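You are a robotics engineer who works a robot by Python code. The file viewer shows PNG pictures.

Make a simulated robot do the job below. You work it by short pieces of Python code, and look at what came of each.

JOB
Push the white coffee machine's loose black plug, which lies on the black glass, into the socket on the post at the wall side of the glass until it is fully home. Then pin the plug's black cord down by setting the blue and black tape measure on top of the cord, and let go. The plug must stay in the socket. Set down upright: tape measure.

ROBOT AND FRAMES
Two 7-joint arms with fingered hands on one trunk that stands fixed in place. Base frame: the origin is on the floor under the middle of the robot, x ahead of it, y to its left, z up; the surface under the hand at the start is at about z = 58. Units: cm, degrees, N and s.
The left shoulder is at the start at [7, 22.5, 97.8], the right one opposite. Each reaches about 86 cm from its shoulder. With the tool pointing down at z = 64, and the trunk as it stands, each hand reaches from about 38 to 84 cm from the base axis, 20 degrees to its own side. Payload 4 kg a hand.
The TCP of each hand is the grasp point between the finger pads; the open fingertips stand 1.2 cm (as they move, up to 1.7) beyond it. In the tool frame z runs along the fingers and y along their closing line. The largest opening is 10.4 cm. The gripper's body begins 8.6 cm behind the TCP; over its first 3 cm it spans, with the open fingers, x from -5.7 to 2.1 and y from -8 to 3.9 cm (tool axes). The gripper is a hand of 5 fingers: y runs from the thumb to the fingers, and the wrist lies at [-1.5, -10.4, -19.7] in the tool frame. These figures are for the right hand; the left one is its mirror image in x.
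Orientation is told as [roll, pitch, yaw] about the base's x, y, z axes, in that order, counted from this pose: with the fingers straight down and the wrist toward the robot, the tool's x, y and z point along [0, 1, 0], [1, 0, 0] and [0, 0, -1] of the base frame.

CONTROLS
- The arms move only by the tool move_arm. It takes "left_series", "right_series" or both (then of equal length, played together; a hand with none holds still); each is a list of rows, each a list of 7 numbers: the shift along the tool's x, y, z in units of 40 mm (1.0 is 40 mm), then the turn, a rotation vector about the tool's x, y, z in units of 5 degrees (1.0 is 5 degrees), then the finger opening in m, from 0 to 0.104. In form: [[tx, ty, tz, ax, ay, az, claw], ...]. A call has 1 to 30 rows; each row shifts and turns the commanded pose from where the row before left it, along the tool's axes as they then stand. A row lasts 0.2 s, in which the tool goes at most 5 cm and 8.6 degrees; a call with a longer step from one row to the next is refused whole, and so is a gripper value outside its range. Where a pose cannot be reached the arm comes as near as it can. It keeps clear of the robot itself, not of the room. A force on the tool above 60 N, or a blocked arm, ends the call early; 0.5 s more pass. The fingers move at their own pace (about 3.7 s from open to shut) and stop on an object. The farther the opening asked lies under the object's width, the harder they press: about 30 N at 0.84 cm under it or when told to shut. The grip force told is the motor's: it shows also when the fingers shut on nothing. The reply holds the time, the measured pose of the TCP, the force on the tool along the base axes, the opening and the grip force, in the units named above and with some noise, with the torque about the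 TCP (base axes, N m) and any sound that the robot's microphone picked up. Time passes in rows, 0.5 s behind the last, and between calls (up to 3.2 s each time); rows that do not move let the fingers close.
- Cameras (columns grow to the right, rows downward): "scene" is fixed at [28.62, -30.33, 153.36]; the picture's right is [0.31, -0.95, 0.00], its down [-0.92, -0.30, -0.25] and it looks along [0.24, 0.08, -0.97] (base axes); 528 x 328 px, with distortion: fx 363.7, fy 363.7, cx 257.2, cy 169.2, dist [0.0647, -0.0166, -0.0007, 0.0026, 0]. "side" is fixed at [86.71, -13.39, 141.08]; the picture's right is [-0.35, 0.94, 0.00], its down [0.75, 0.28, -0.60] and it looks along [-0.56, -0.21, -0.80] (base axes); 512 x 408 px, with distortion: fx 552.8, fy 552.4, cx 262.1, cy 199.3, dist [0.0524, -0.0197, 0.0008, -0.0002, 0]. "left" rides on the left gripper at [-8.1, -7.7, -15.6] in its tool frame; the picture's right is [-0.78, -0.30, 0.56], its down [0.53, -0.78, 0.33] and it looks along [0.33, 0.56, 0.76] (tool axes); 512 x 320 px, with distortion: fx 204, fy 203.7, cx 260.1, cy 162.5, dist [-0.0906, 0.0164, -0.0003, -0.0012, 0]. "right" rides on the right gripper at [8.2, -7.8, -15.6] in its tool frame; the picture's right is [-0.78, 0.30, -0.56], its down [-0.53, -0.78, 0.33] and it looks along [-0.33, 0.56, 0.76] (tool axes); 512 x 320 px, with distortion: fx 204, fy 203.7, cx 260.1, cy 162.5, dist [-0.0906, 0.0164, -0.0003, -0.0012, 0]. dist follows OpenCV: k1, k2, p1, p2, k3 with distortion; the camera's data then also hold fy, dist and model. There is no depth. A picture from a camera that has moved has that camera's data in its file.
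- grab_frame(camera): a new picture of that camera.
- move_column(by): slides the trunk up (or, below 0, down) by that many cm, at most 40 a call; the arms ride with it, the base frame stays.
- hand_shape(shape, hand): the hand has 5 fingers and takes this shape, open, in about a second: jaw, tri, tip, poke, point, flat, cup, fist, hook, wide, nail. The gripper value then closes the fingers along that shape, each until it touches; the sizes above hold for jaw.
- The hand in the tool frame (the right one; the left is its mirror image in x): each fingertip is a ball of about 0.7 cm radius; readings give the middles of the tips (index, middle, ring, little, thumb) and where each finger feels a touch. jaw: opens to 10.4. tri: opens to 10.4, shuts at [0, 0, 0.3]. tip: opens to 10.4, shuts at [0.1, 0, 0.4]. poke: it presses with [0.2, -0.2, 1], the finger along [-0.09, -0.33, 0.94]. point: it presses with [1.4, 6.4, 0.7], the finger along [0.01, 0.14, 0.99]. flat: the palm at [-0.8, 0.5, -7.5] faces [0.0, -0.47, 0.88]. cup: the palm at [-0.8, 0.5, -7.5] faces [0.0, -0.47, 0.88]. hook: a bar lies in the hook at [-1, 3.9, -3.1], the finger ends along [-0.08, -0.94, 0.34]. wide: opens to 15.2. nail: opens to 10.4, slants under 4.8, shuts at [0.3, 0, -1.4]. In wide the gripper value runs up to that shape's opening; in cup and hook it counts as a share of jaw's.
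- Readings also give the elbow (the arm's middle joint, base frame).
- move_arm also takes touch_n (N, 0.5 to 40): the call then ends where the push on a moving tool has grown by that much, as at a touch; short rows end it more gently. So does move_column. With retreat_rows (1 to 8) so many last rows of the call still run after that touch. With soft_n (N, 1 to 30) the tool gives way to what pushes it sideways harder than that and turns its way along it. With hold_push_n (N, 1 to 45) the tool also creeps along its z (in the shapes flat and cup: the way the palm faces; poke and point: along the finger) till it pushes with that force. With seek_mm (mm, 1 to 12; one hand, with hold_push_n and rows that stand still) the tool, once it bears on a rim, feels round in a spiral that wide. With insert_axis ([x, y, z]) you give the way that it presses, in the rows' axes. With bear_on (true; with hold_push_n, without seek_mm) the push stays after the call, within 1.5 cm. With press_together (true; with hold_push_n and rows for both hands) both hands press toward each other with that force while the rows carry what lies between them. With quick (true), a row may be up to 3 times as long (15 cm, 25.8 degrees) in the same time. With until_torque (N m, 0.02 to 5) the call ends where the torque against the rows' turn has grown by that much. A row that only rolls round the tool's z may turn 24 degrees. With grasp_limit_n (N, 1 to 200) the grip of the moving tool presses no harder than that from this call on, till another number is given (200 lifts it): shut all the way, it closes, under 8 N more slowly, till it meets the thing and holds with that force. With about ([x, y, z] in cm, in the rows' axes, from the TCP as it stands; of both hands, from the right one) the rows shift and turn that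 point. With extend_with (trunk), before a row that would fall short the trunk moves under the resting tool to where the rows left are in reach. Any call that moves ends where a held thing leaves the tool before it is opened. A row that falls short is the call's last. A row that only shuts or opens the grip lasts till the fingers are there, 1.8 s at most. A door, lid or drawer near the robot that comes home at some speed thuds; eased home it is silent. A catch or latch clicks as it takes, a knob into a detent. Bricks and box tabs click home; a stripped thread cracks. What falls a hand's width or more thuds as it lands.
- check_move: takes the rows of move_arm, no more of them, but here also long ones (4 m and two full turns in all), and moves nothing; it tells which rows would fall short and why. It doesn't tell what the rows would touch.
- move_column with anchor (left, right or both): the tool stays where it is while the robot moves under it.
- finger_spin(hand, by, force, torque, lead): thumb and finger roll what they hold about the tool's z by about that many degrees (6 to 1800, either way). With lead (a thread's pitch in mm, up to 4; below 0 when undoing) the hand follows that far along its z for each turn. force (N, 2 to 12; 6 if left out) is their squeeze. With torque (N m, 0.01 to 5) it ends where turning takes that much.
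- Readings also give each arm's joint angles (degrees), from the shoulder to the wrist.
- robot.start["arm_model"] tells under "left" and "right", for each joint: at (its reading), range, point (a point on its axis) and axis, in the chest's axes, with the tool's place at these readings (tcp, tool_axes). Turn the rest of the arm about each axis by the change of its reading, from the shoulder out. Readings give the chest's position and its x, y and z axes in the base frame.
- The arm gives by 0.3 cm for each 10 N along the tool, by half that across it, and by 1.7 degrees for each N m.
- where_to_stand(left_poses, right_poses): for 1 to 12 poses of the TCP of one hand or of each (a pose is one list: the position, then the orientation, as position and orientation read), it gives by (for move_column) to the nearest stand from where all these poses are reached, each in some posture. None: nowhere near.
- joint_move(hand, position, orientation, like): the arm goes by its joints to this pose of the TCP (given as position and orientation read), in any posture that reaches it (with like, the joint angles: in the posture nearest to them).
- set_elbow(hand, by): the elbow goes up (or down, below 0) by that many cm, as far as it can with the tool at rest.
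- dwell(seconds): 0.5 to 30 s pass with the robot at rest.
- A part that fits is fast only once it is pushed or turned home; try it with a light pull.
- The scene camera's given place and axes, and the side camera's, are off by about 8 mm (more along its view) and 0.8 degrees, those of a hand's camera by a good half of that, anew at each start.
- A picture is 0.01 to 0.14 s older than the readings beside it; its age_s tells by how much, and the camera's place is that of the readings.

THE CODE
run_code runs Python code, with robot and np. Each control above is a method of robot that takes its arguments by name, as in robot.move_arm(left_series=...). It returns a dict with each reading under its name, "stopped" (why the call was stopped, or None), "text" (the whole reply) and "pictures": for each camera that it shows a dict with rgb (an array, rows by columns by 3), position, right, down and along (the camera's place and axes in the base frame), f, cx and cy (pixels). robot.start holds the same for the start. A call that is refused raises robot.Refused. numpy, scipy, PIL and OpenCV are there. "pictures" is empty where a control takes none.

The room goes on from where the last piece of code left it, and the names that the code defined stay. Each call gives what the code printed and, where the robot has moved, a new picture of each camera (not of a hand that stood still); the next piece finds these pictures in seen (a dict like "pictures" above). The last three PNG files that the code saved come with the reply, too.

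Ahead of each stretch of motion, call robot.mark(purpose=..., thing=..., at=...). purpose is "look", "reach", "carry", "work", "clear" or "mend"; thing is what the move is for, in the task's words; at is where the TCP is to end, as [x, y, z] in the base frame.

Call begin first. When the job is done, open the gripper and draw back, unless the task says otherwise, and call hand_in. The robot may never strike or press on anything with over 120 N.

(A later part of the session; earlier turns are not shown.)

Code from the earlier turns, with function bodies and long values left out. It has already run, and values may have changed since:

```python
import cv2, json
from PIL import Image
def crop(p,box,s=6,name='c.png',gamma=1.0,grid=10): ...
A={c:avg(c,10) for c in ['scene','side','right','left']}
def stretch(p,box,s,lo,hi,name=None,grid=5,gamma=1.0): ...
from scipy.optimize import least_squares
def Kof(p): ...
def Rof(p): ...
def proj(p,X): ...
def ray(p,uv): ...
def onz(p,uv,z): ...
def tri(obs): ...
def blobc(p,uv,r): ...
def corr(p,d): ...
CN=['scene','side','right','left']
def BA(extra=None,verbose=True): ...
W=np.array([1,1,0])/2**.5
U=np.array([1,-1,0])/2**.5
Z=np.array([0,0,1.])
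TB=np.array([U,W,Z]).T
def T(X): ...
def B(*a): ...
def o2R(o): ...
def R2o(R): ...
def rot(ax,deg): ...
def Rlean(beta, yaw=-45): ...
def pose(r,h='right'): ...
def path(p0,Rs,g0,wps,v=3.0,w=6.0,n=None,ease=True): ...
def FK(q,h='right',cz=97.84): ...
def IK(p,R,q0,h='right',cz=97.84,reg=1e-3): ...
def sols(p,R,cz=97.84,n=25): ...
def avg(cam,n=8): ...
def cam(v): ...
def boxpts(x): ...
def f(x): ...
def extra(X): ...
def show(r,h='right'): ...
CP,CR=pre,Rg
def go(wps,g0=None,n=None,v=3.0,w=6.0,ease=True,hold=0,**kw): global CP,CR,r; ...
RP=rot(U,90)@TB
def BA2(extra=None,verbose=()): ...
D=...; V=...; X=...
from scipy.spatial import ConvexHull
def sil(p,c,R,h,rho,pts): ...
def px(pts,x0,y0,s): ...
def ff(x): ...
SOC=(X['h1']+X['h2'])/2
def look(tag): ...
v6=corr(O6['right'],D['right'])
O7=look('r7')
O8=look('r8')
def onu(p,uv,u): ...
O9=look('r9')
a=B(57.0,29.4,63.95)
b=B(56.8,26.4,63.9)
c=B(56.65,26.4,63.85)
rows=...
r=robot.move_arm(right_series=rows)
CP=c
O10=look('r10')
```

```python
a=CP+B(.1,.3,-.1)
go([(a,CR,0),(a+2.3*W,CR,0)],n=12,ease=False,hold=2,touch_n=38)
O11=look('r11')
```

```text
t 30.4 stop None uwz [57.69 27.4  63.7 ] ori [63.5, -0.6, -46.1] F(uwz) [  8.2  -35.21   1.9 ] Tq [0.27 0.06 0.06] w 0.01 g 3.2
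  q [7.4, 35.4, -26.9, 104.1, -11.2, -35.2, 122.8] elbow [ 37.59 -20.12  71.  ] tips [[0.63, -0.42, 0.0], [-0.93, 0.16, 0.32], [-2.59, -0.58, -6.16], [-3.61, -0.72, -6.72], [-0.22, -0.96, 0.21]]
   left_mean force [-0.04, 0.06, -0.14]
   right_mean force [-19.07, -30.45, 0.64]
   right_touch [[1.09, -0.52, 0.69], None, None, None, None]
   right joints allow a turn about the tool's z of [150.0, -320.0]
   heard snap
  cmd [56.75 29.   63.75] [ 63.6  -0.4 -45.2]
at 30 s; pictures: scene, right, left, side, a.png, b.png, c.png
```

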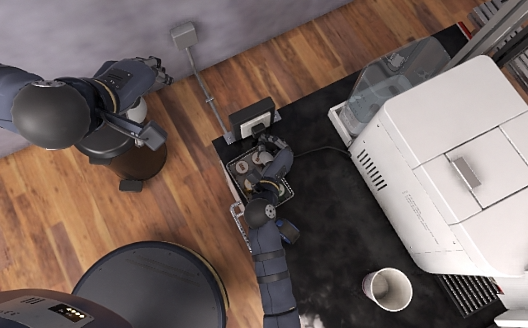

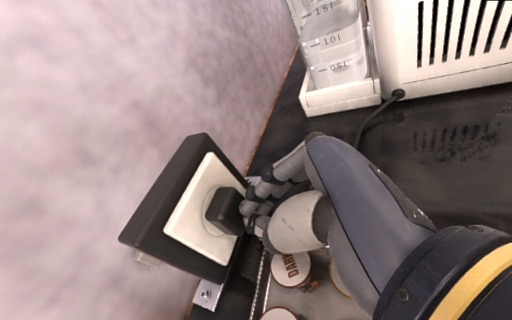

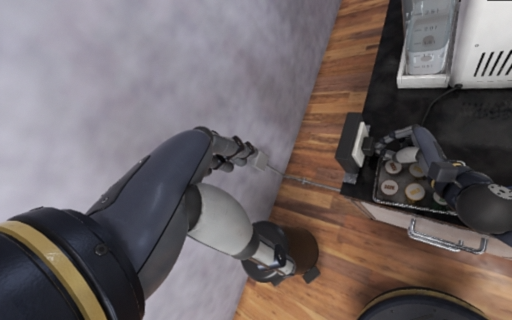

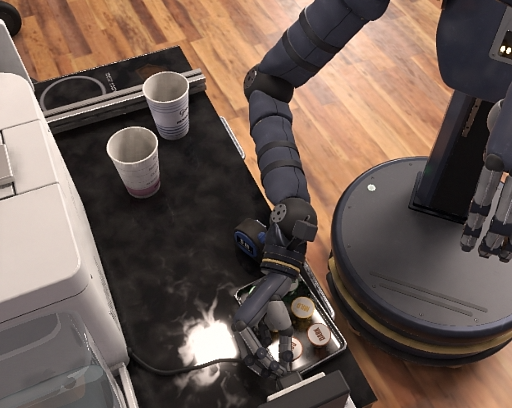

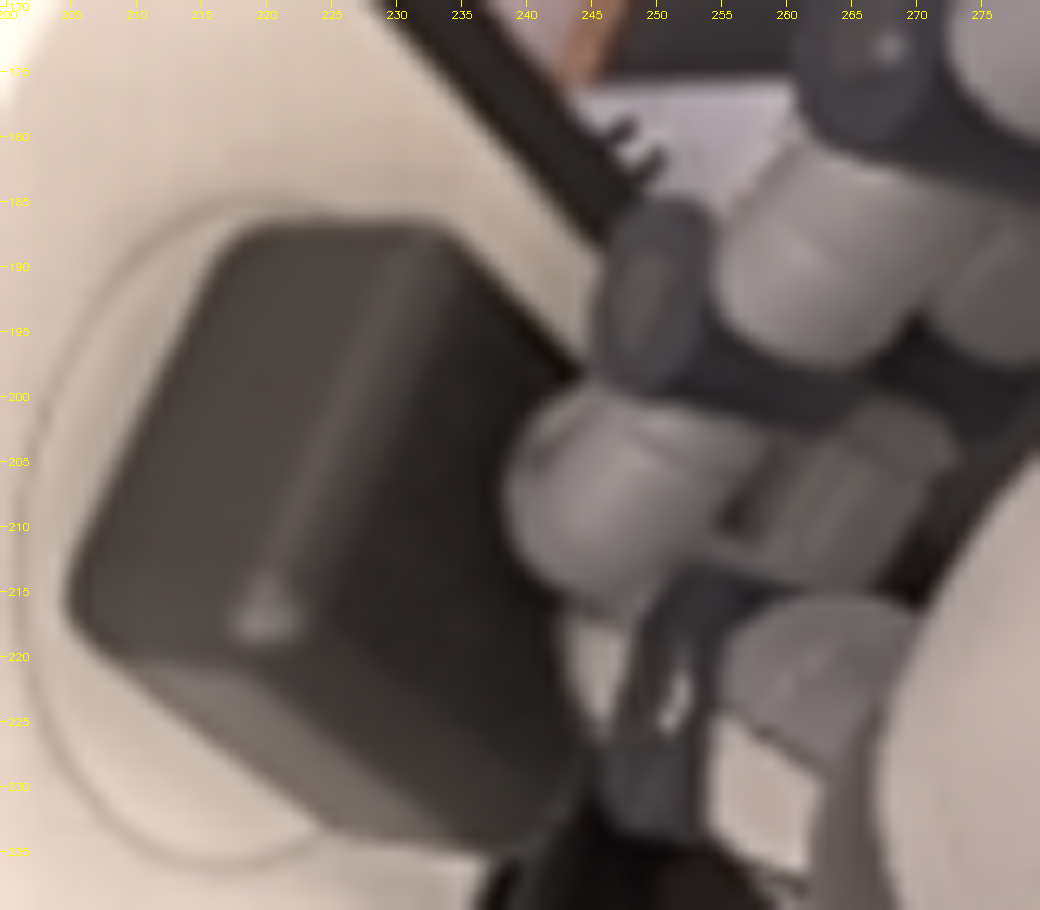

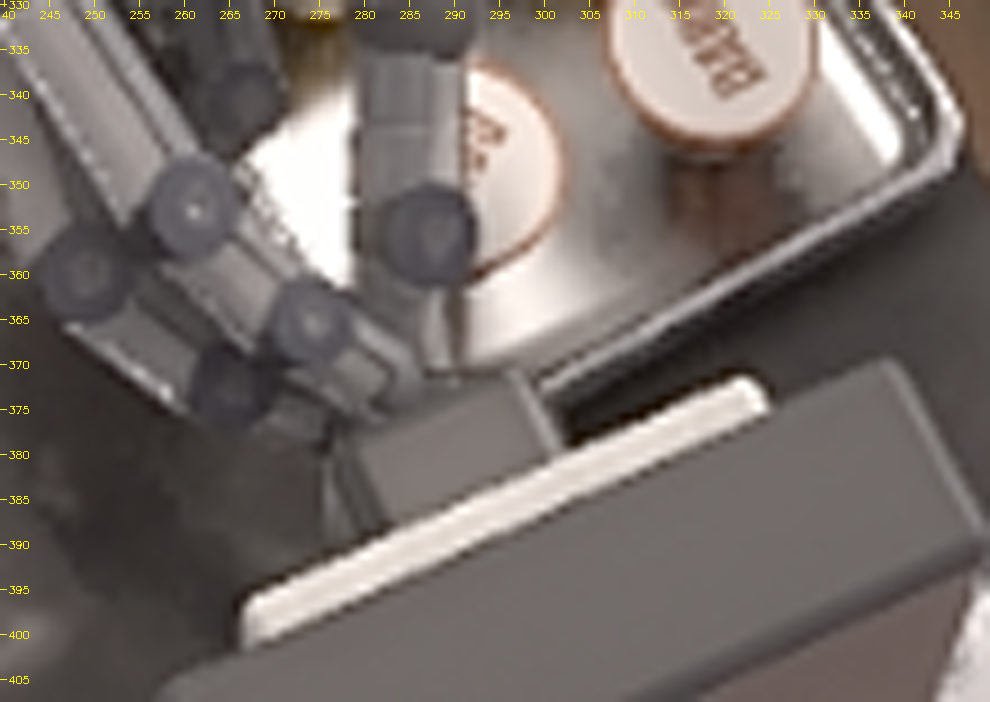

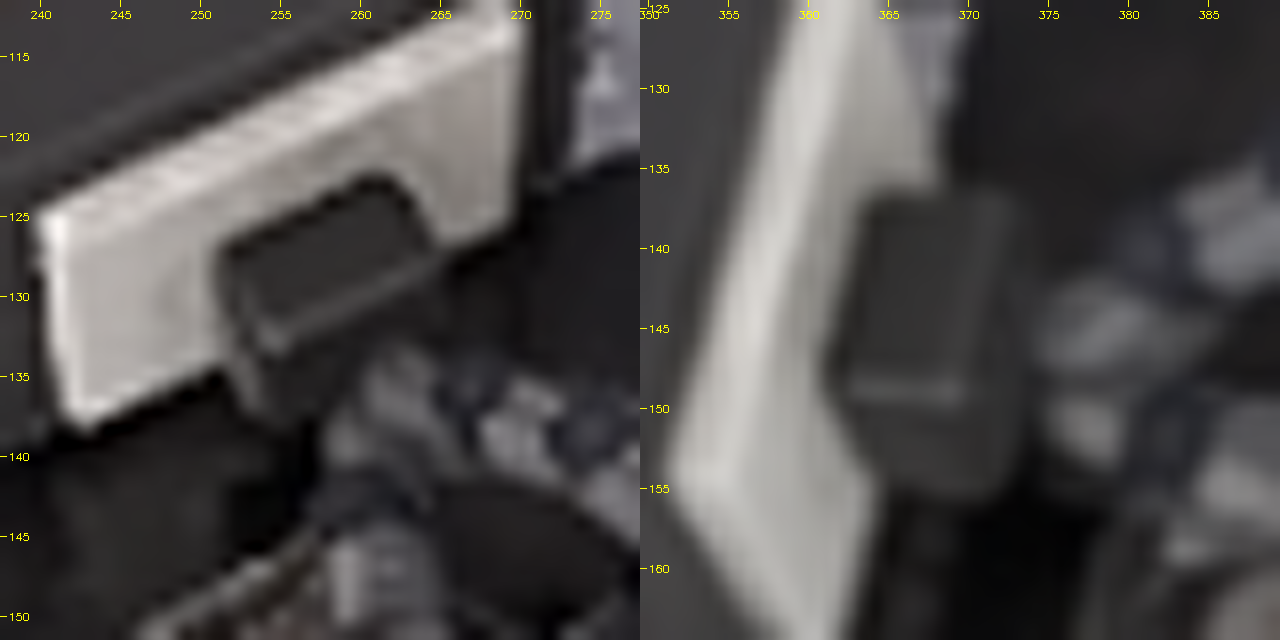

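```python
print(T(onz(V['scene'],(254.6,133),65.8)))
v11=corr(O11['right'],D['right']);v10=corr(O10['right'],D['right'])
ring={'6':(v6,px([(310,133),(75,510),(265,783),(150,235),(120,690),(440,185)],200,170,13)),
 '10':(v10,px([(240,100),(18,460),(215,738),(90,215),(70,640)],200,170,13)),
 '11':(v11,px([(250,203),(20,590),(215,865),(95,320),(70,770)],200,170,13))}
sl={'6':px([(590,157),(690,148),(500,205),(440,370),(385,515),(400,597),(470,655),(525,697),(850,258),(973,420)],200,170,13),
 '10':px([(300,117),(400,110),(220,160),(150,305),(85,445),(110,535),(220,625),(320,700),(440,722),(530,205)],200,170,13),
 '11':px([(290,225),(410,220),(210,275),(135,430),(68,580),(100,658),(210,745),(320,825),(450,852),(520,305)],200,170,13)}
th=np.linspace(0,2*np.pi,200)
for k,(v,pts) in ring.items():
    def g(x):
        e=ConvexHull(proj(v,SOC+x[2]*(np.outer(np.cos(th),U)+np.outer(np.sin(th),Z)))+x[:2]).equations
        return (pts@e[:,:2].T+e[:,2]).max(1)
    s=least_squares(g,[0,0,2.5]);o=s.x[:2]
    s2=least_squares(lambda x:np.r_[sil(v,SOC+B(x[0],-1.17-x[1],x[2]),rot(U,x[3])@RP,np.array([1.82,1.96,1.17]),.58,sl[k]-o),x[2]*5,x[0]*5],[0,0.1,0,0])
    print(k,s.x,'du,gap,dz,pitch',s2.x,np.std(s2.fun))
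a=stretch(A['scene'],(265,210,305,250),14,0,130,gamma=.8)
b=stretch(A['side'],(228,213,284,269),10,0,130,gamma=.7)
c=stretch(A['right'],(96,194,136,234),14,0,160,gamma=.8)
d=stretch(A['left'],(472,180,512,220),14,0,100,gamma=.8)
Image.fromarray(np.vstack([np.hstack([a,b]),np.hstack([c,d])])).save('a.png')
```

```text
[55.45 28.96 65.8 ]
6 [-0.42  1.35  2.54] du,gap,dz,pitch [ 0.02  2.32 -0.1  -2.96] 0.3108229502953176
10 [ 1.09 -0.93  2.5 ] du,gap,dz,pitch [ 0.05  0.06 -0.05 -0.92] 0.21839463750036595
11 [1.07 0.88 2.48] du,gap,dz,pitch [ 0.07 -0.12 -0.12 -1.77] 0.2808891034002134
at 30 s; pictures: a.png
```

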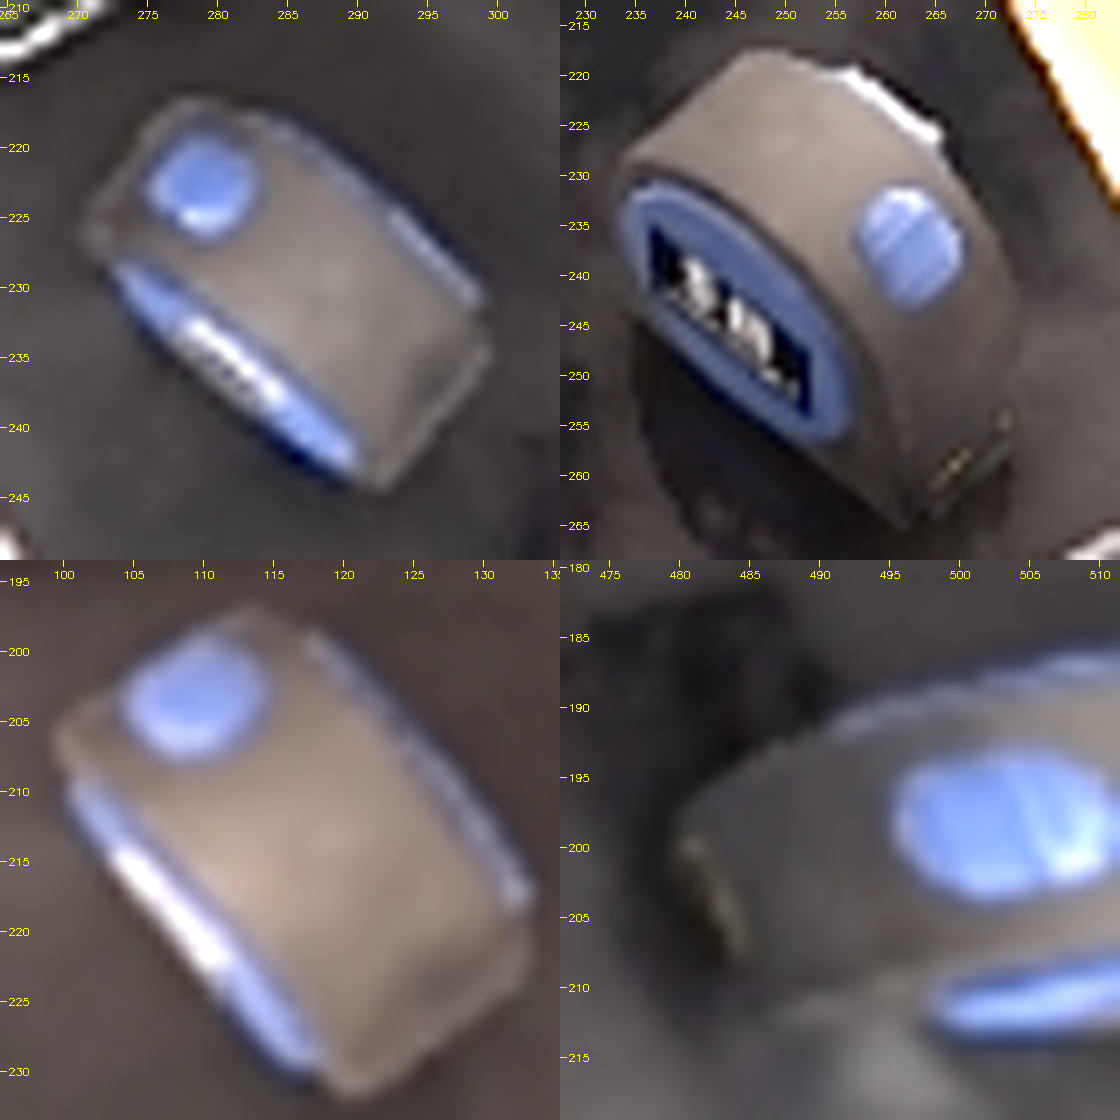

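```python
def tapeR(x): return rot(Z,x[3])@TB
def disc(x,sgn): return B(x[:3])+np.c_[np.full(200,sgn*x[4]),x[5]*np.cos(th),x[5]*np.sin(th)]@tapeR(x).T
def dist(v,Q,pts):
    e=ConvexHull(proj(v,Q)).equations;return (np.array(pts)@e[:,:2].T+e[:,2]).max(1)
def g(x):
    return np.r_[dist(V['side'],disc(x,1),[(233.5,234),(237,231),(245,235),(252.7,243.3),(256.5,252),(253.5,256.5),(245,252.5),(237,244)]),
      dist(V['scene'],disc(x,-1),[(272.5,228.5),(289.7,243),(280,237.3)]),dist(V['right'],disc(x,-1),[(100.5,209.5),(117.3,230.2)]),
      proj(V['scene'],disc(x,-1).mean(0))[0]-(281,235.5),proj(V['right'],disc(x,-1).mean(0))[0]-(108.3,219.5),
      (tapeR(x).T@(X['btn']-B(x[:3])))[0]*5]
s=least_squares(g,[51,3.5,61.5,20,1.8,2.7]);TX=s.x;print(TX,np.std(s.fun));tc=B(TX[:3]);tR=tapeR(TX)
L=lambda p:tR.T@(p-tc)
print('btn',L(X['btn']))
for uv in [(262.5,265.3),(273.5,256.5)]: print('front bottom',L(onz(V['side'],uv,58.15)))
for a,b in [((292,244.3),(120,231.5)),((299.5,234.5),(133,223))]: print('rear',L(onz(V['scene'],a,61.8)),L(onz(V['right'],b,61.8)))
a=stretch(O11['scene'],(245,110,365,190),9,0,110,'a.png',10,.7)
stretch(O11['side'],(115,310,315,408),6,0,200,'b.png',10,.6)
stretch(O11['left'],(350,70,480,170),8,0,110,'c.png',10,.7);
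```

```text
[51.31  3.84 61.81 23.11  1.9   2.79] 0.23586366755638746
btn [0.03 2.35 2.49]
front bottom [ 1.36  3.59 -3.66]
front bottom [-1.24  3.79 -3.66]
rear [-1.75 -3.44 -0.01] [-1.71 -3.38 -0.01]
rear [ 1.32 -3.39 -0.01] [ 1.17 -3.59 -0.01]
at 30 s; pictures: a.png, b.png, c.png
```

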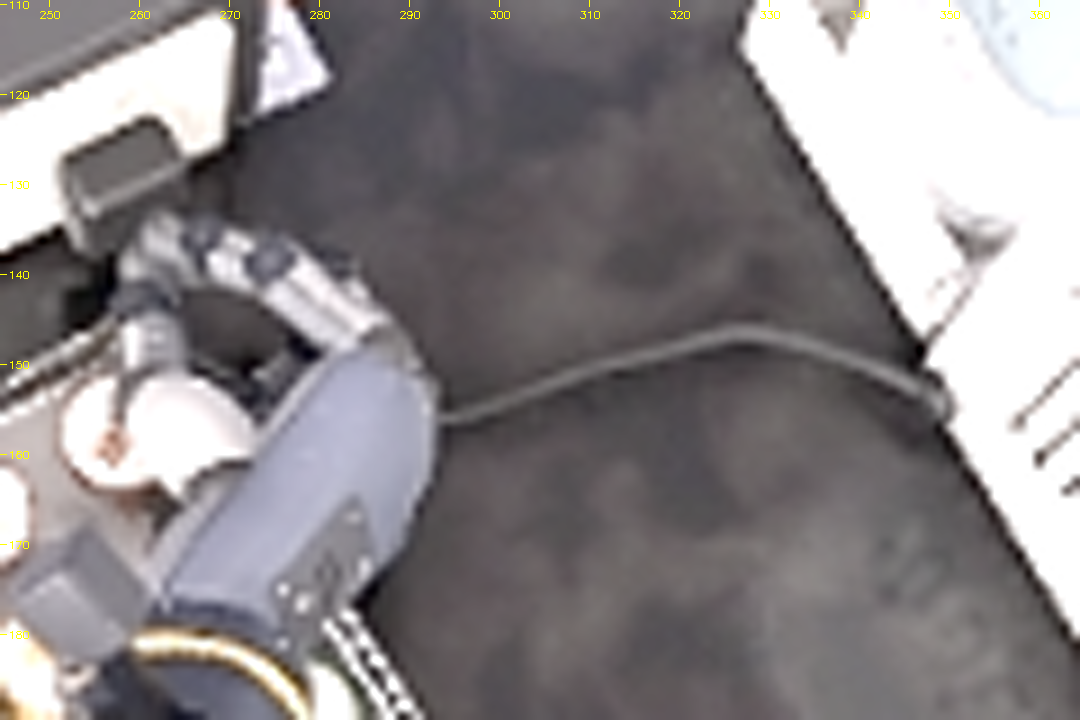

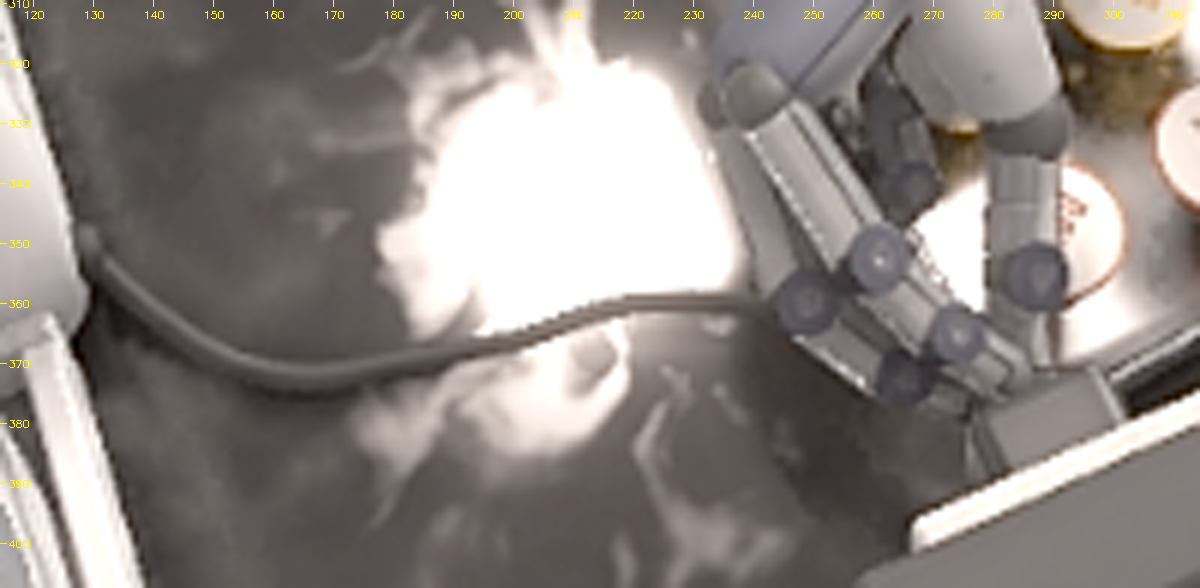

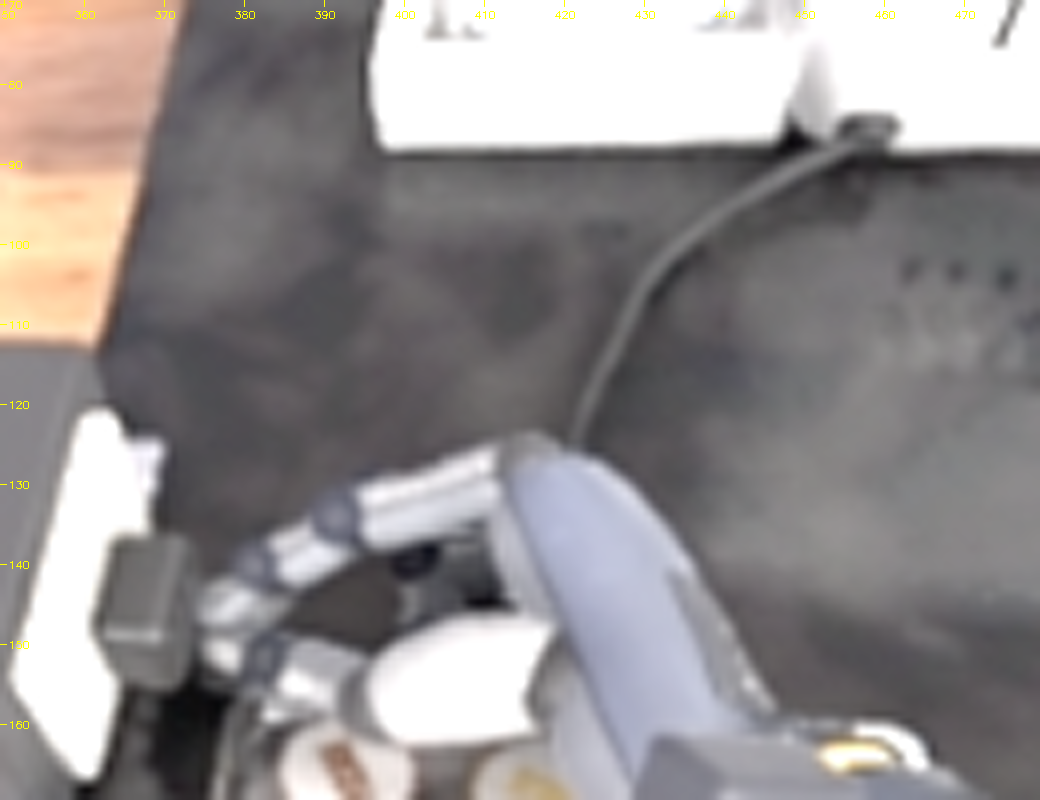

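```python
Rtp=Rlean(0,-22)
GT=B(51.2,3.85,62.9)
wps=[(B(56.9,25.3,64.3),CR,.01),(B(56,20,68.5),Rlean(48,-41),.05),(B(52.3,7.5,70.5),Rlean(10,-26),.064),(GT+4.6*Z,Rtp,.064)]
rows=path(CP,CR,0,wps,v=2.6,w=6);print(len(rows))
t=robot.check_move(right_series=rows)['text'];print(t)
if t.startswith('every'):
    robot.mark(purpose='reach',thing='tape measure',at=GT.tolist())
    go(wps,g0=0,v=2.6,w=6)
    O12={c:avg(c,10) for c in CN}
    crop(O12['right'],(150,120,350,300),5,'a.png',.6,10)
    stretch(O12['side'],(115,200,345,408),5,0,200,'b.png',10,.6)
    stretch(O12['scene'],(235,110,365,190),8,0,110,'c.png',10,.7)
```

```text
17
every row is in reach
right fingertips at the last pose, as now bent (base frame): [[38.9, -32.6, 67.4], [38.8, -34.3, 67.1], [37.5, -35.5, 73.5], [37.0, -36.5, 74.1], [38.0, -33.3, 67.2]]
t 34.2 stop None uwz [51.25  3.99 67.41] ori [0.0, 0.0, -22.2] F(uwz) [-0.21  0.21 -0.7 ] Tq [-0.03 -0.01  0.02] w 6.28 g 0.1
  q [13.0, 81.6, -36.6, 140.1, 29.2, -76.0, 85.2] elbow [ 46.04 -32.05  92.29] tips [[0.95, 3.75, 0.38], [-0.97, 3.94, 0.42], [-2.56, -0.68, -5.64], [-3.68, -0.74, -6.18], [0.02, -4.02, 0.25]]
   right joints allow a turn about the tool's z of [40.0, -50.0]
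  cmd [51.2   3.85 67.5 ] [  0.   0. -22.]
at 34 s; pictures: scene, right, side, a.png, b.png, c.png
```

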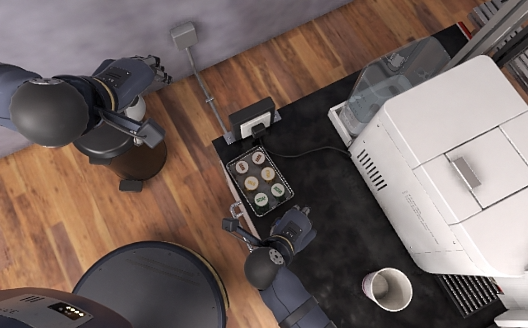

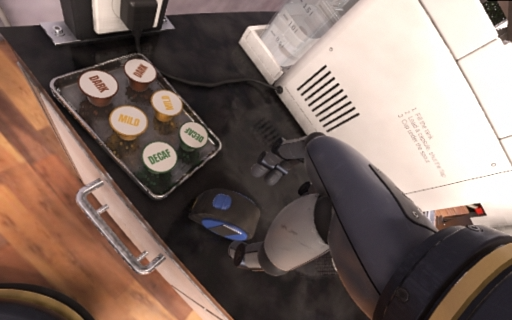

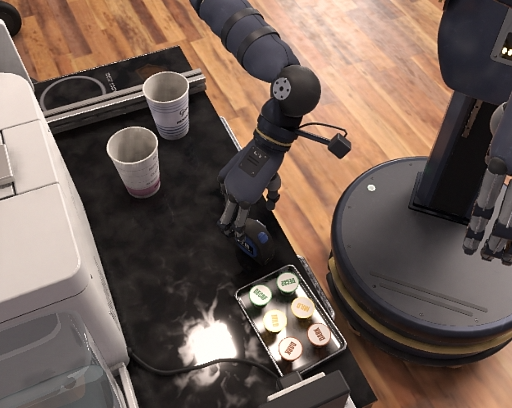

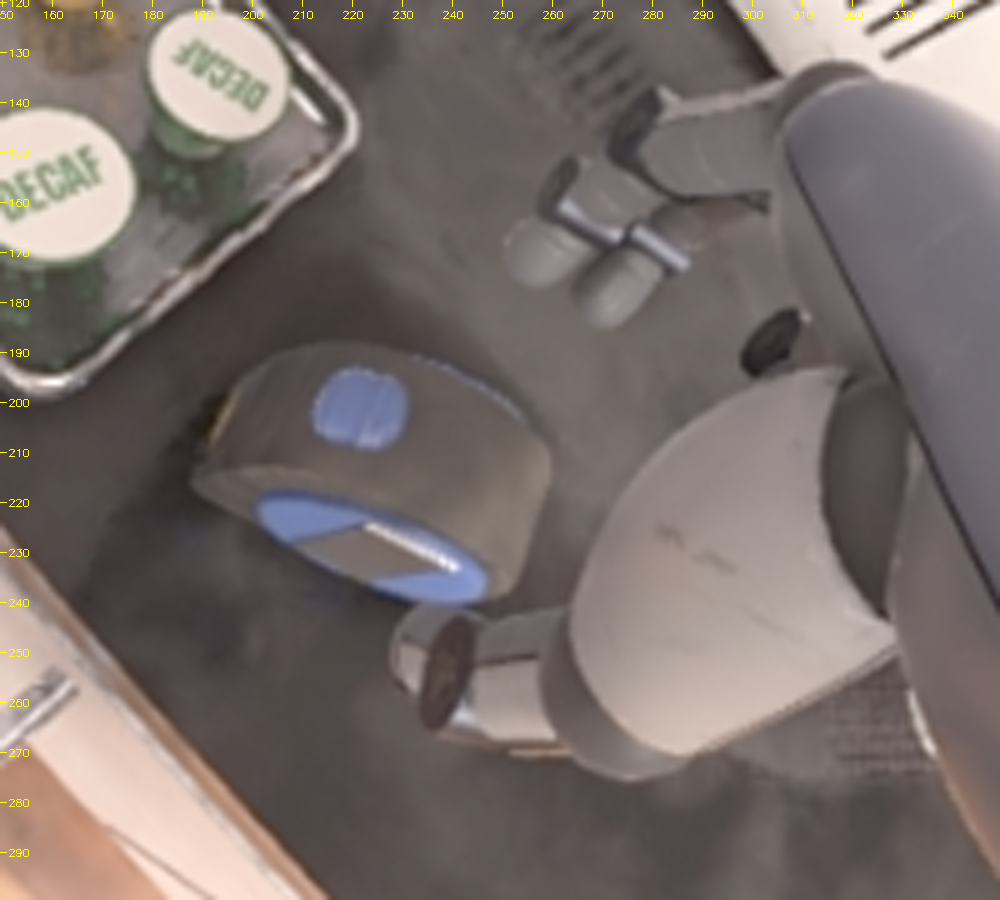

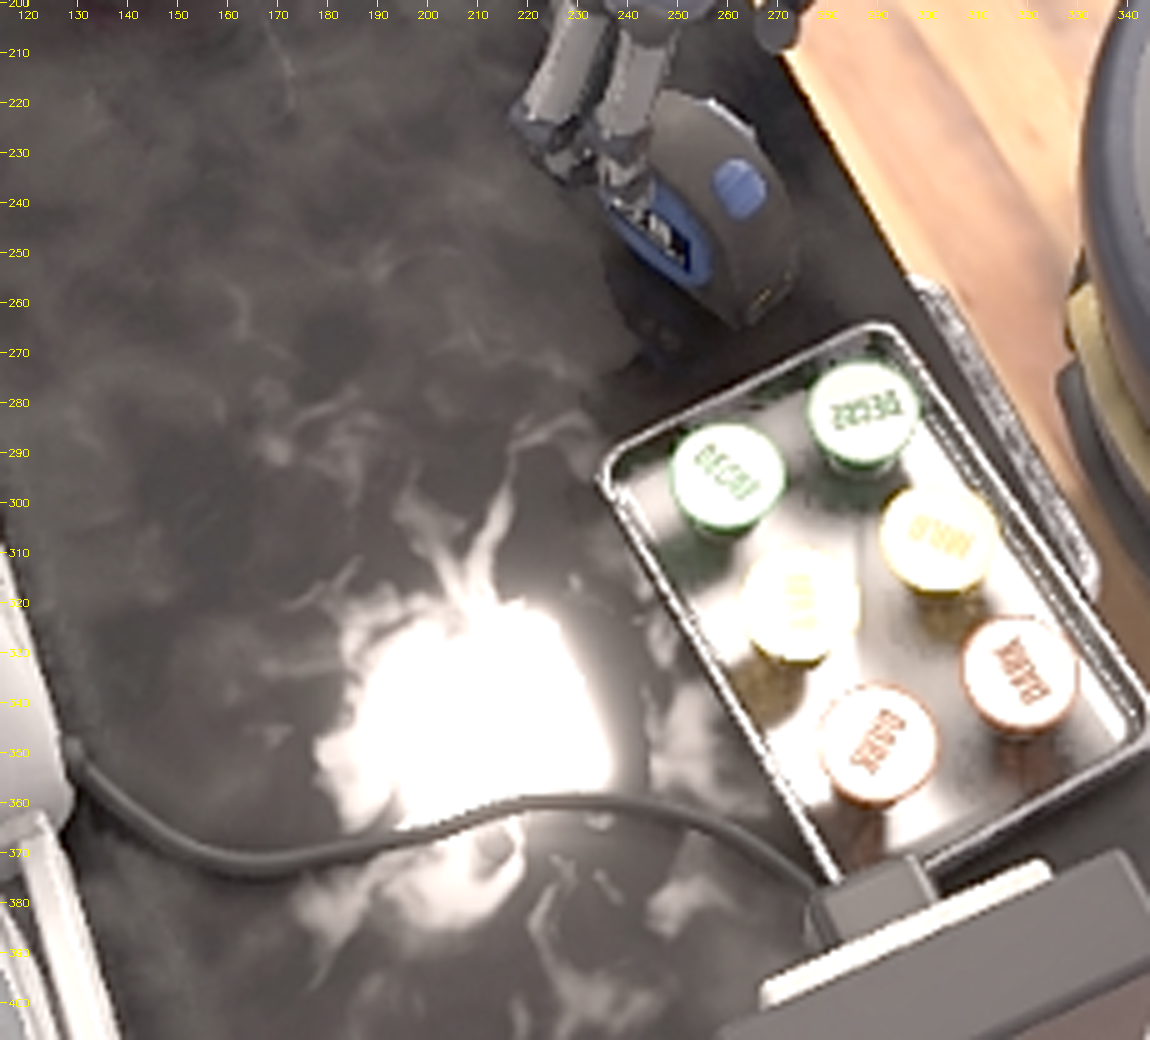

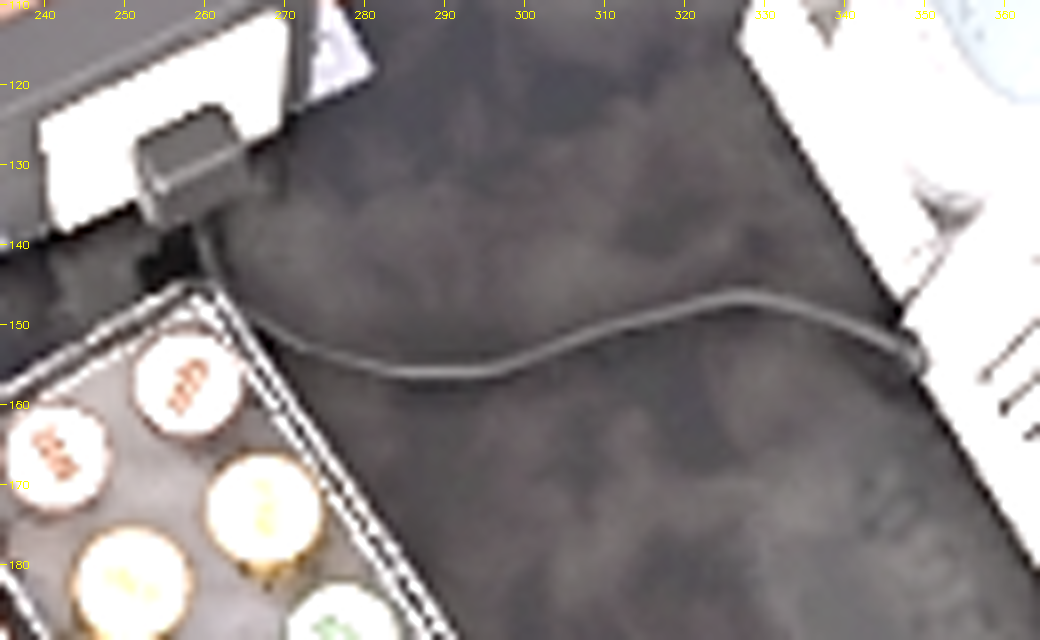

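```python
v12=corr(O12['right'],D['right'])
def rect(v,im,o,a,b,ra,rb,s=50,hi=130,gamma=.7):
    aa,bb=np.meshgrid(np.arange(ra[0],ra[1],1/s),np.arange(rb[1],rb[0],-1/s))
    uv=proj(v,o+aa.reshape(-1,1)*a+bb.reshape(-1,1)*b).astype(np.float32).reshape(*aa.shape,2)
    c=cv2.remap(np.asarray(im,np.float32),uv[...,0],uv[...,1],cv2.INTER_CUBIC)
    c=np.ascontiguousarray((np.clip(c/hi,0,1)**gamma*255).astype(np.uint8))
    for i in range(int(np.ceil(ra[0])),int(ra[1])+1):
        cv2.putText(c,str(i),(int((i-ra[0])*s)-5,12),0,.35,(255,255,0))
        for j in range(int(np.ceil(rb[0])),int(rb[1])+1): cv2.circle(c,(int((i-ra[0])*s),int((rb[1]-j)*s)),1,(255,255,0),-1)
    for j in range(int(np.ceil(rb[0])),int(rb[1])+1): cv2.putText(c,str(j),(2,int((rb[1]-j)*s)+4),0,.35,(255,255,0))
    return c
ims=[rect(V['side'],A['side']['rgb'],tc+tR[:,0]*1.5,tR[:,1],Z,(-5,5),(-6,5),hi=70),rect(v12,O12['right']['rgb'],tc-tR[:,0]*1.6,tR[:,1],Z,(-5,5),(-6,5),hi=90),rect(V['scene'],A['scene']['rgb'],tc-tR[:,0]*1.6,tR[:,1],Z,(-5,5),(-6,5),hi=70)]
Image.fromarray(np.hstack(ims)).save('a.png')
ims=[rect(v,O12[c]['rgb'],B(0,0,58.35),U,W,(54,78),(10,32),s=22,hi=110) for v,c in((V['side'],'side'),(v12,'right'),(V['scene'],'scene'),(corr(O12['left'],D['left']),'left'))]
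Image.fromarray(np.vstack([np.hstack(ims[:2]),np.hstack(ims[2:])])).save('b.png')
print(proj(v12,X['btn']),proj(v12,tc-tR[:,0]*1.9))
```

```text
[[221.22 200.67]] [[223.1  230.34]]
at 34 s; pictures: a.png, b.png
```

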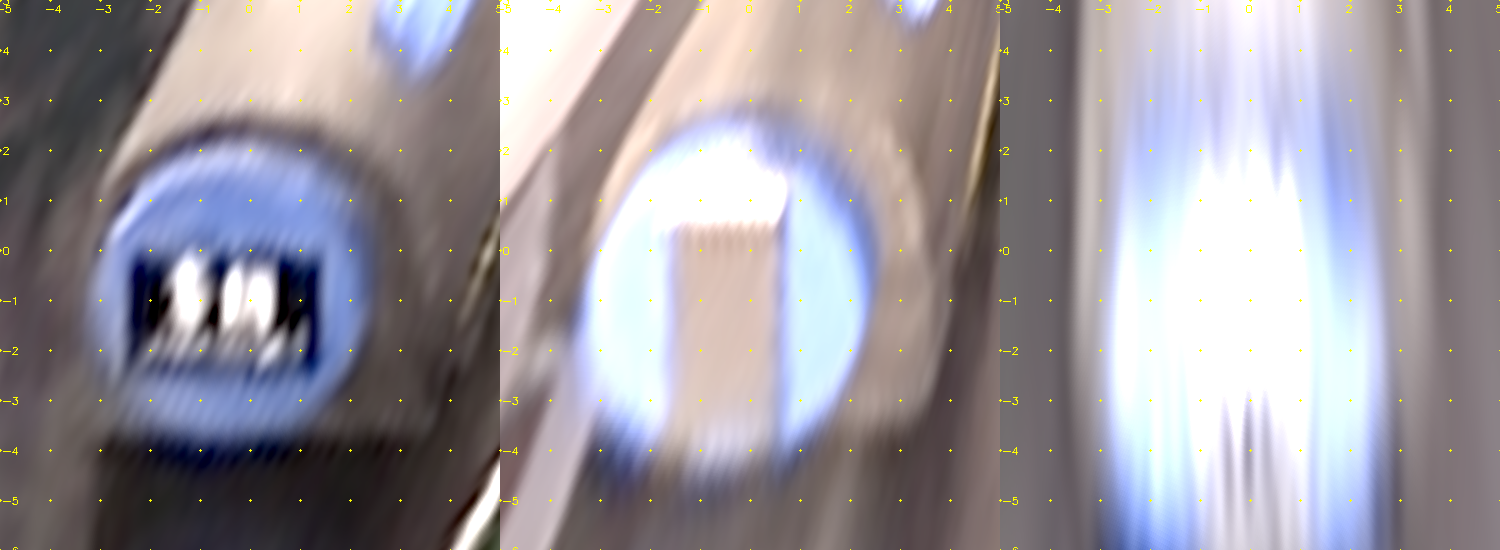

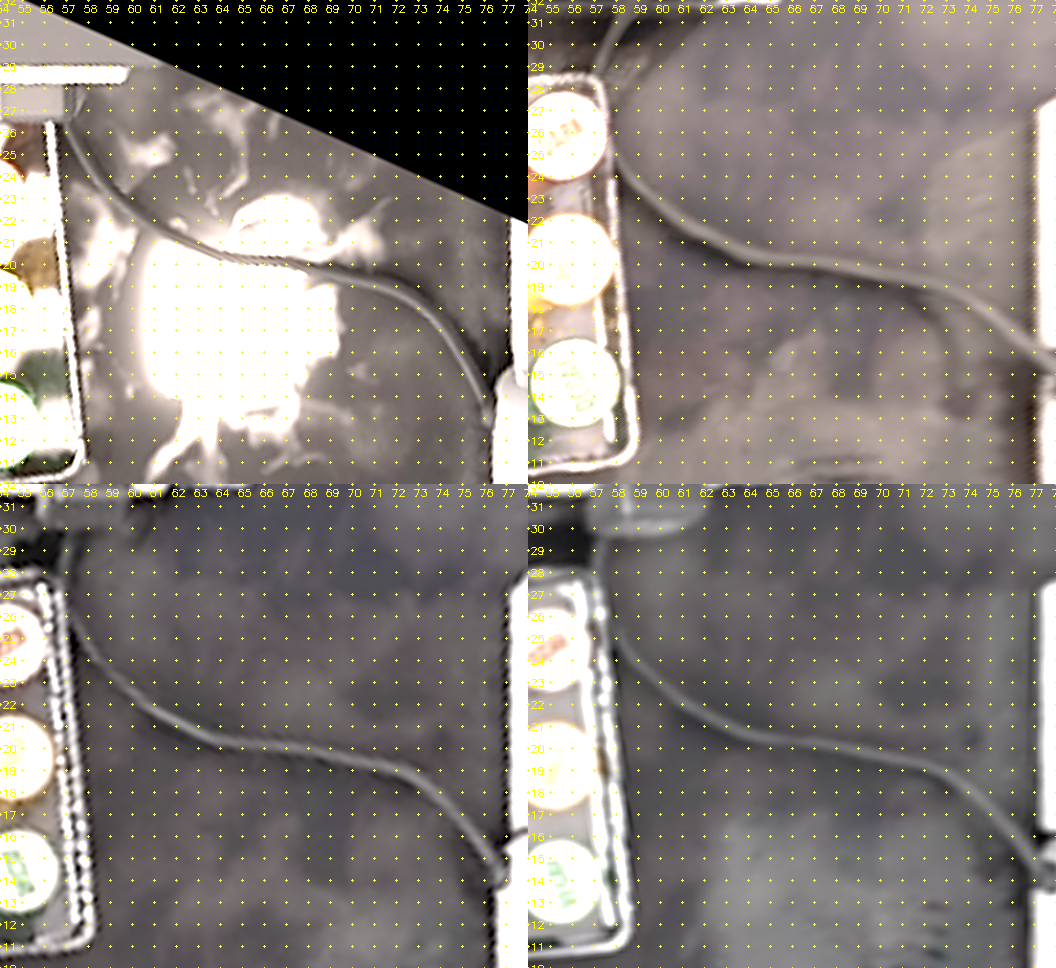

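```python
sd=np.mean([A['side']['rgb'],O7['side']['rgb'],O8['side']['rgb'],O9['side']['rgb']],0)
a=stretch({'rgb':sd},(224,212,280,280),11,5,60,gamma=1)
b=rect(V['side'],sd,tc+tR[:,0]*1.6,tR[:,1],Z,(-6,5),(-9,5.96),hi=55,gamma=1)
Image.fromarray(np.hstack([a,b[:748]])).save('a.png')
stretch(O12['right'],(180,180,270,255),11,10,80,'b.png');
```

```text
at 34 s; pictures: a.png, b.png
```

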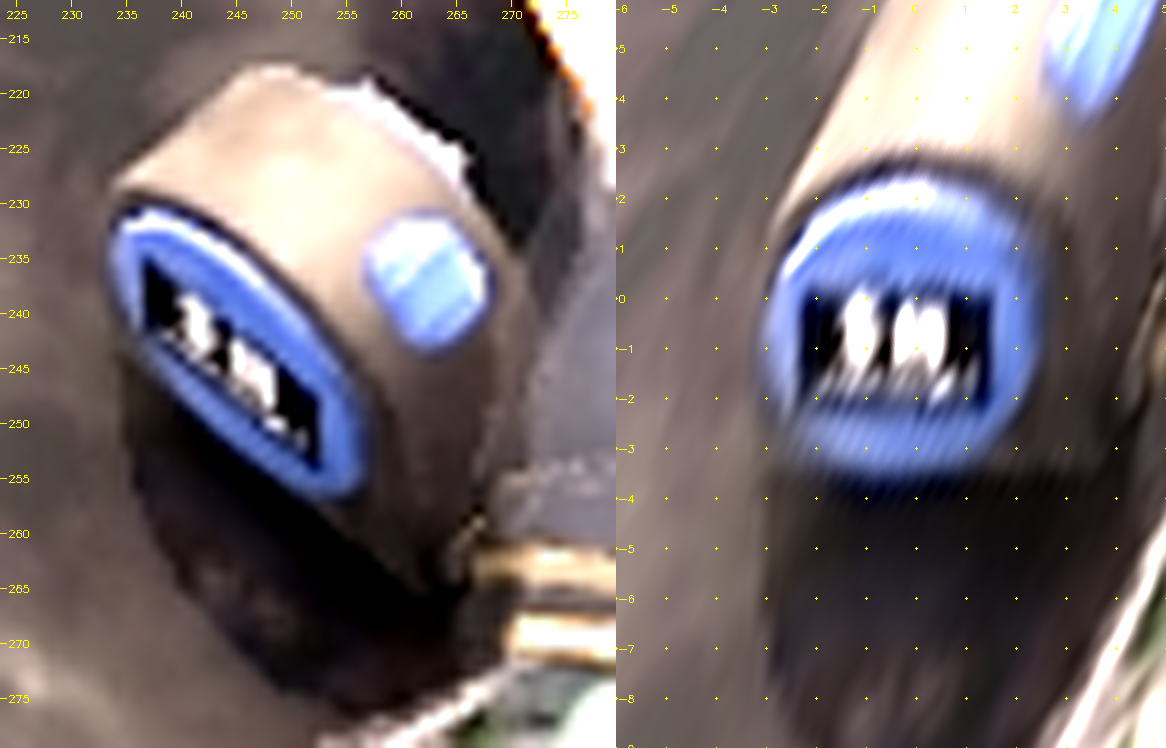

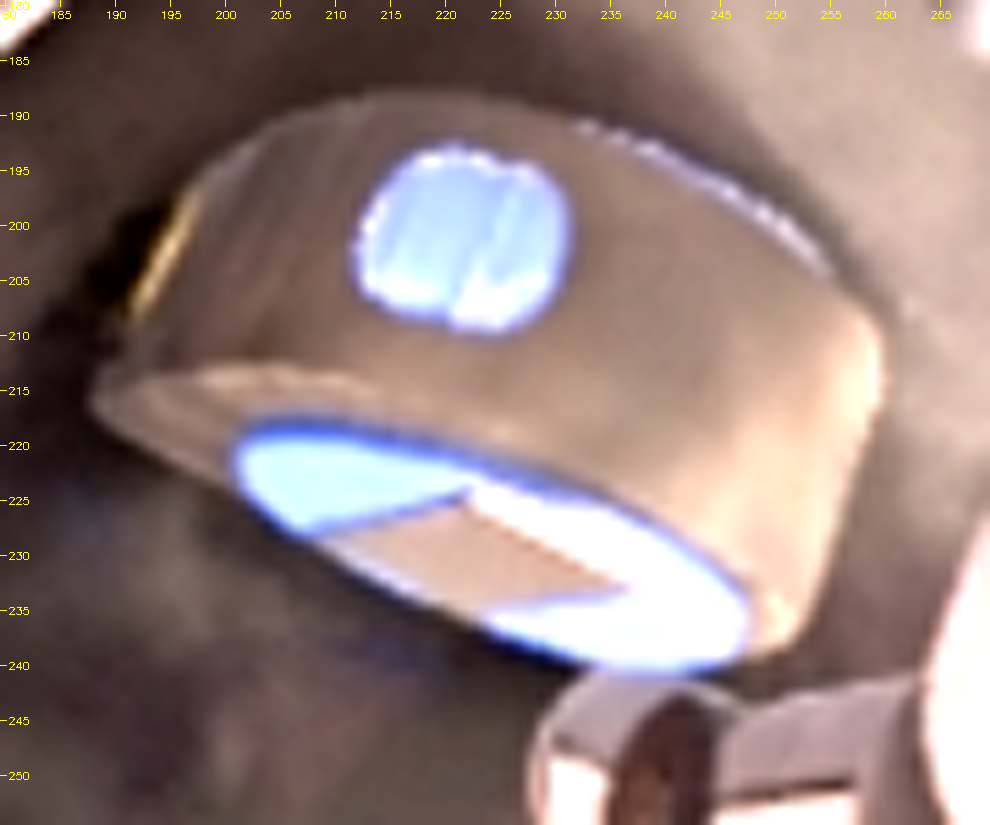

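```python
GT=B(51.2,3.85,62.7)
rows=path(CP,CR,.064,[(GT,Rtp,.056)],n=4)+[[0,0,0,0,0,0,.028]]*3
r=robot.move_arm(right_series=rows);show(r);CP=GT
O13={c:avg(c,6) for c in ('right','side')}
crop(O13['right'],(180,130,320,270),6,'a.png',.6,10);
```

```text
t 37.1 stop None uwz [51.24  3.99 62.66] ori [0.0, 0.0, -22.2] F(uwz) [0.49 0.49 0.6 ] Tq [ 0.01 -0.02  0.01] w 3.08 g 7.8
  q [8.8, 77.2, -40.2, 135.6, 20.5, -72.9, 86.4] elbow [ 45.35 -31.83  89.79] tips [[0.84, 2.22, 0.32], [-0.94, 2.19, 0.35], [-2.49, -0.66, -6.38], [-3.62, -0.75, -6.95], [0.04, -2.2, 0.2]]
   left_mean force [0.11, 0.1, -0.31]
   right_mean force [0.41, -0.26, 0.27]
   right_touch [[0.92, 1.71, 0.42], [-0.83, 1.67, 0.28], None, None, [0.11, -1.52, 0.19]]
   right joints allow a turn about the tool's z of [90.0, -50.0]
at 37 s; pictures: scene, right, side, a.png
```

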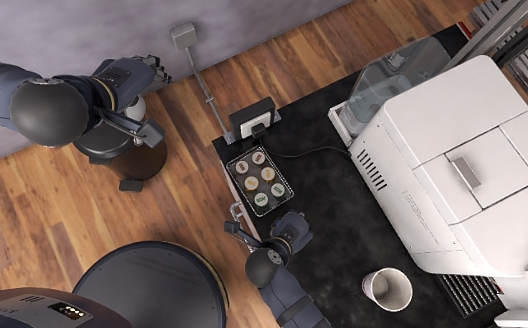

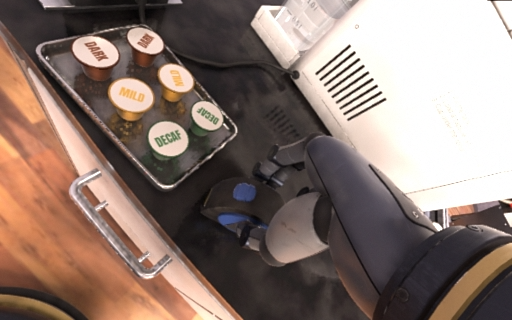

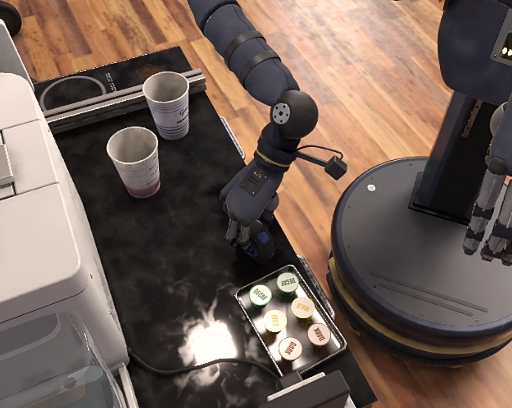

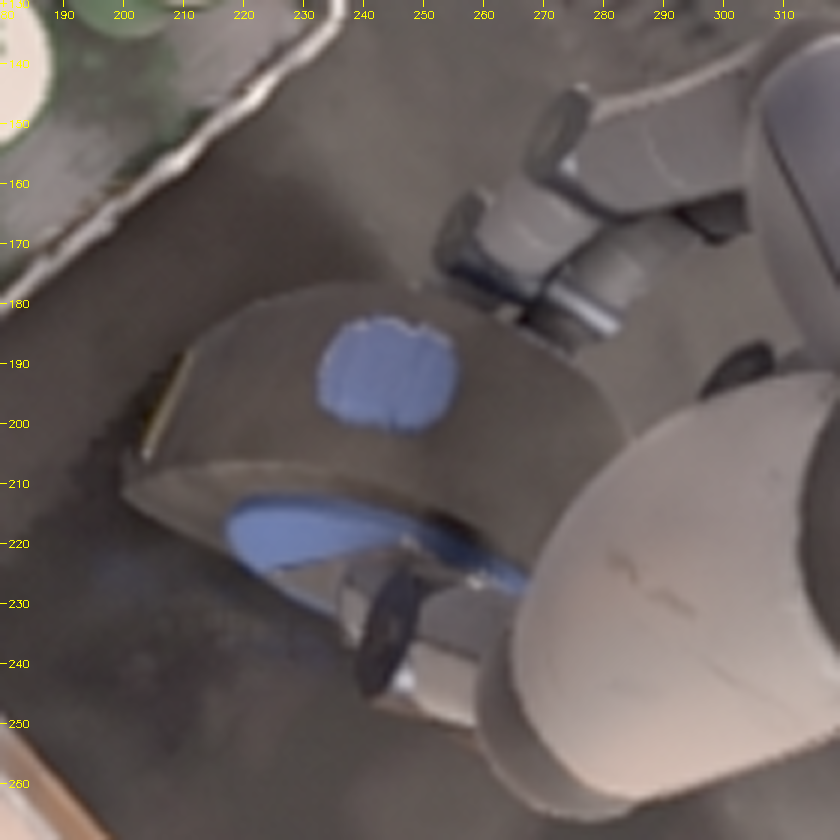

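```python
dv=B(.105,.995,0);Rp=Rlean(-5.5,-51)
PT=B(65.8,20.15,63.04)+1.8*dv
robot.mark(purpose='carry',thing='tape measure',at=PT.tolist())
wps=[(CP+B(.3,0,3),CR,.022),(B(59,7.5,67.8),Rlean(-2,-35),.022),(B(65.3,19,66.8),Rlean(-5,-49),.022),(PT+1.3*Z,Rp,.022)]
rows=[[0,0,0,0,0,0,.022]]+path(CP,CR,.022,wps,v=2.2,w=6)+[[0,0,0,0,0,0,.022]]*2
t=robot.check_move(right_series=rows)['text'];print(t)
if t.startswith('every'):
    r=robot.move_arm(right_series=rows);show(r);CP,CR=wps[-1][:2]
    O14={c:avg(c,8) for c in CN}
    crop(O14['right'],(170,120,330,300),5,'a.png',.6,10)
    stretch(O14['side'],(125,300,305,408),6,0,200,'b.png',10,.6)
    stretch(O14['left'],(350,70,480,170),8,0,110,'c.png',10,.7)
```

```text
every row is in reach
right fingertips at the last pose, as now bent (base frame): [[64.3, -32.3, 63.8], [62.9, -33.5, 64.0], [60.3, -31.8, 70.9], [59.5, -32.4, 71.6], [60.9, -29.5, 64.0]]
t 41.5 stop None uwz [66.09 21.96 64.11] ori [-5.6, -0.2, -50.9] F(uwz) [ 0.64  0.07 -2.6 ] Tq [ 0.02 -0.02 -0.03] w 2.74 g 19.0
  q [49.1, 32.0, -48.5, 82.0, 15.7, -98.9, 77.1] elbow [48.31 -6.49 80.01] tips [[0.81, 2.02, 0.48], [-0.97, 2.16, 0.31], [-2.53, -0.42, -6.57], [-3.71, -0.59, -7.07], [-0.04, -2.05, 0.37]]
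   left_mean force [0.23, 0.04, -0.29]
   right_mean force [-0.1, 0.01, -2.76]
   right_touch [[0.84, 1.79, 0.39], [-0.9, 1.57, 0.22], None, None, [-0.03, -1.62, 0.26]]
   right joints allow a turn about the tool's z of [70.0, -150.0]
at 42 s; pictures: scene, right, side, a.png, b.png, c.png
```

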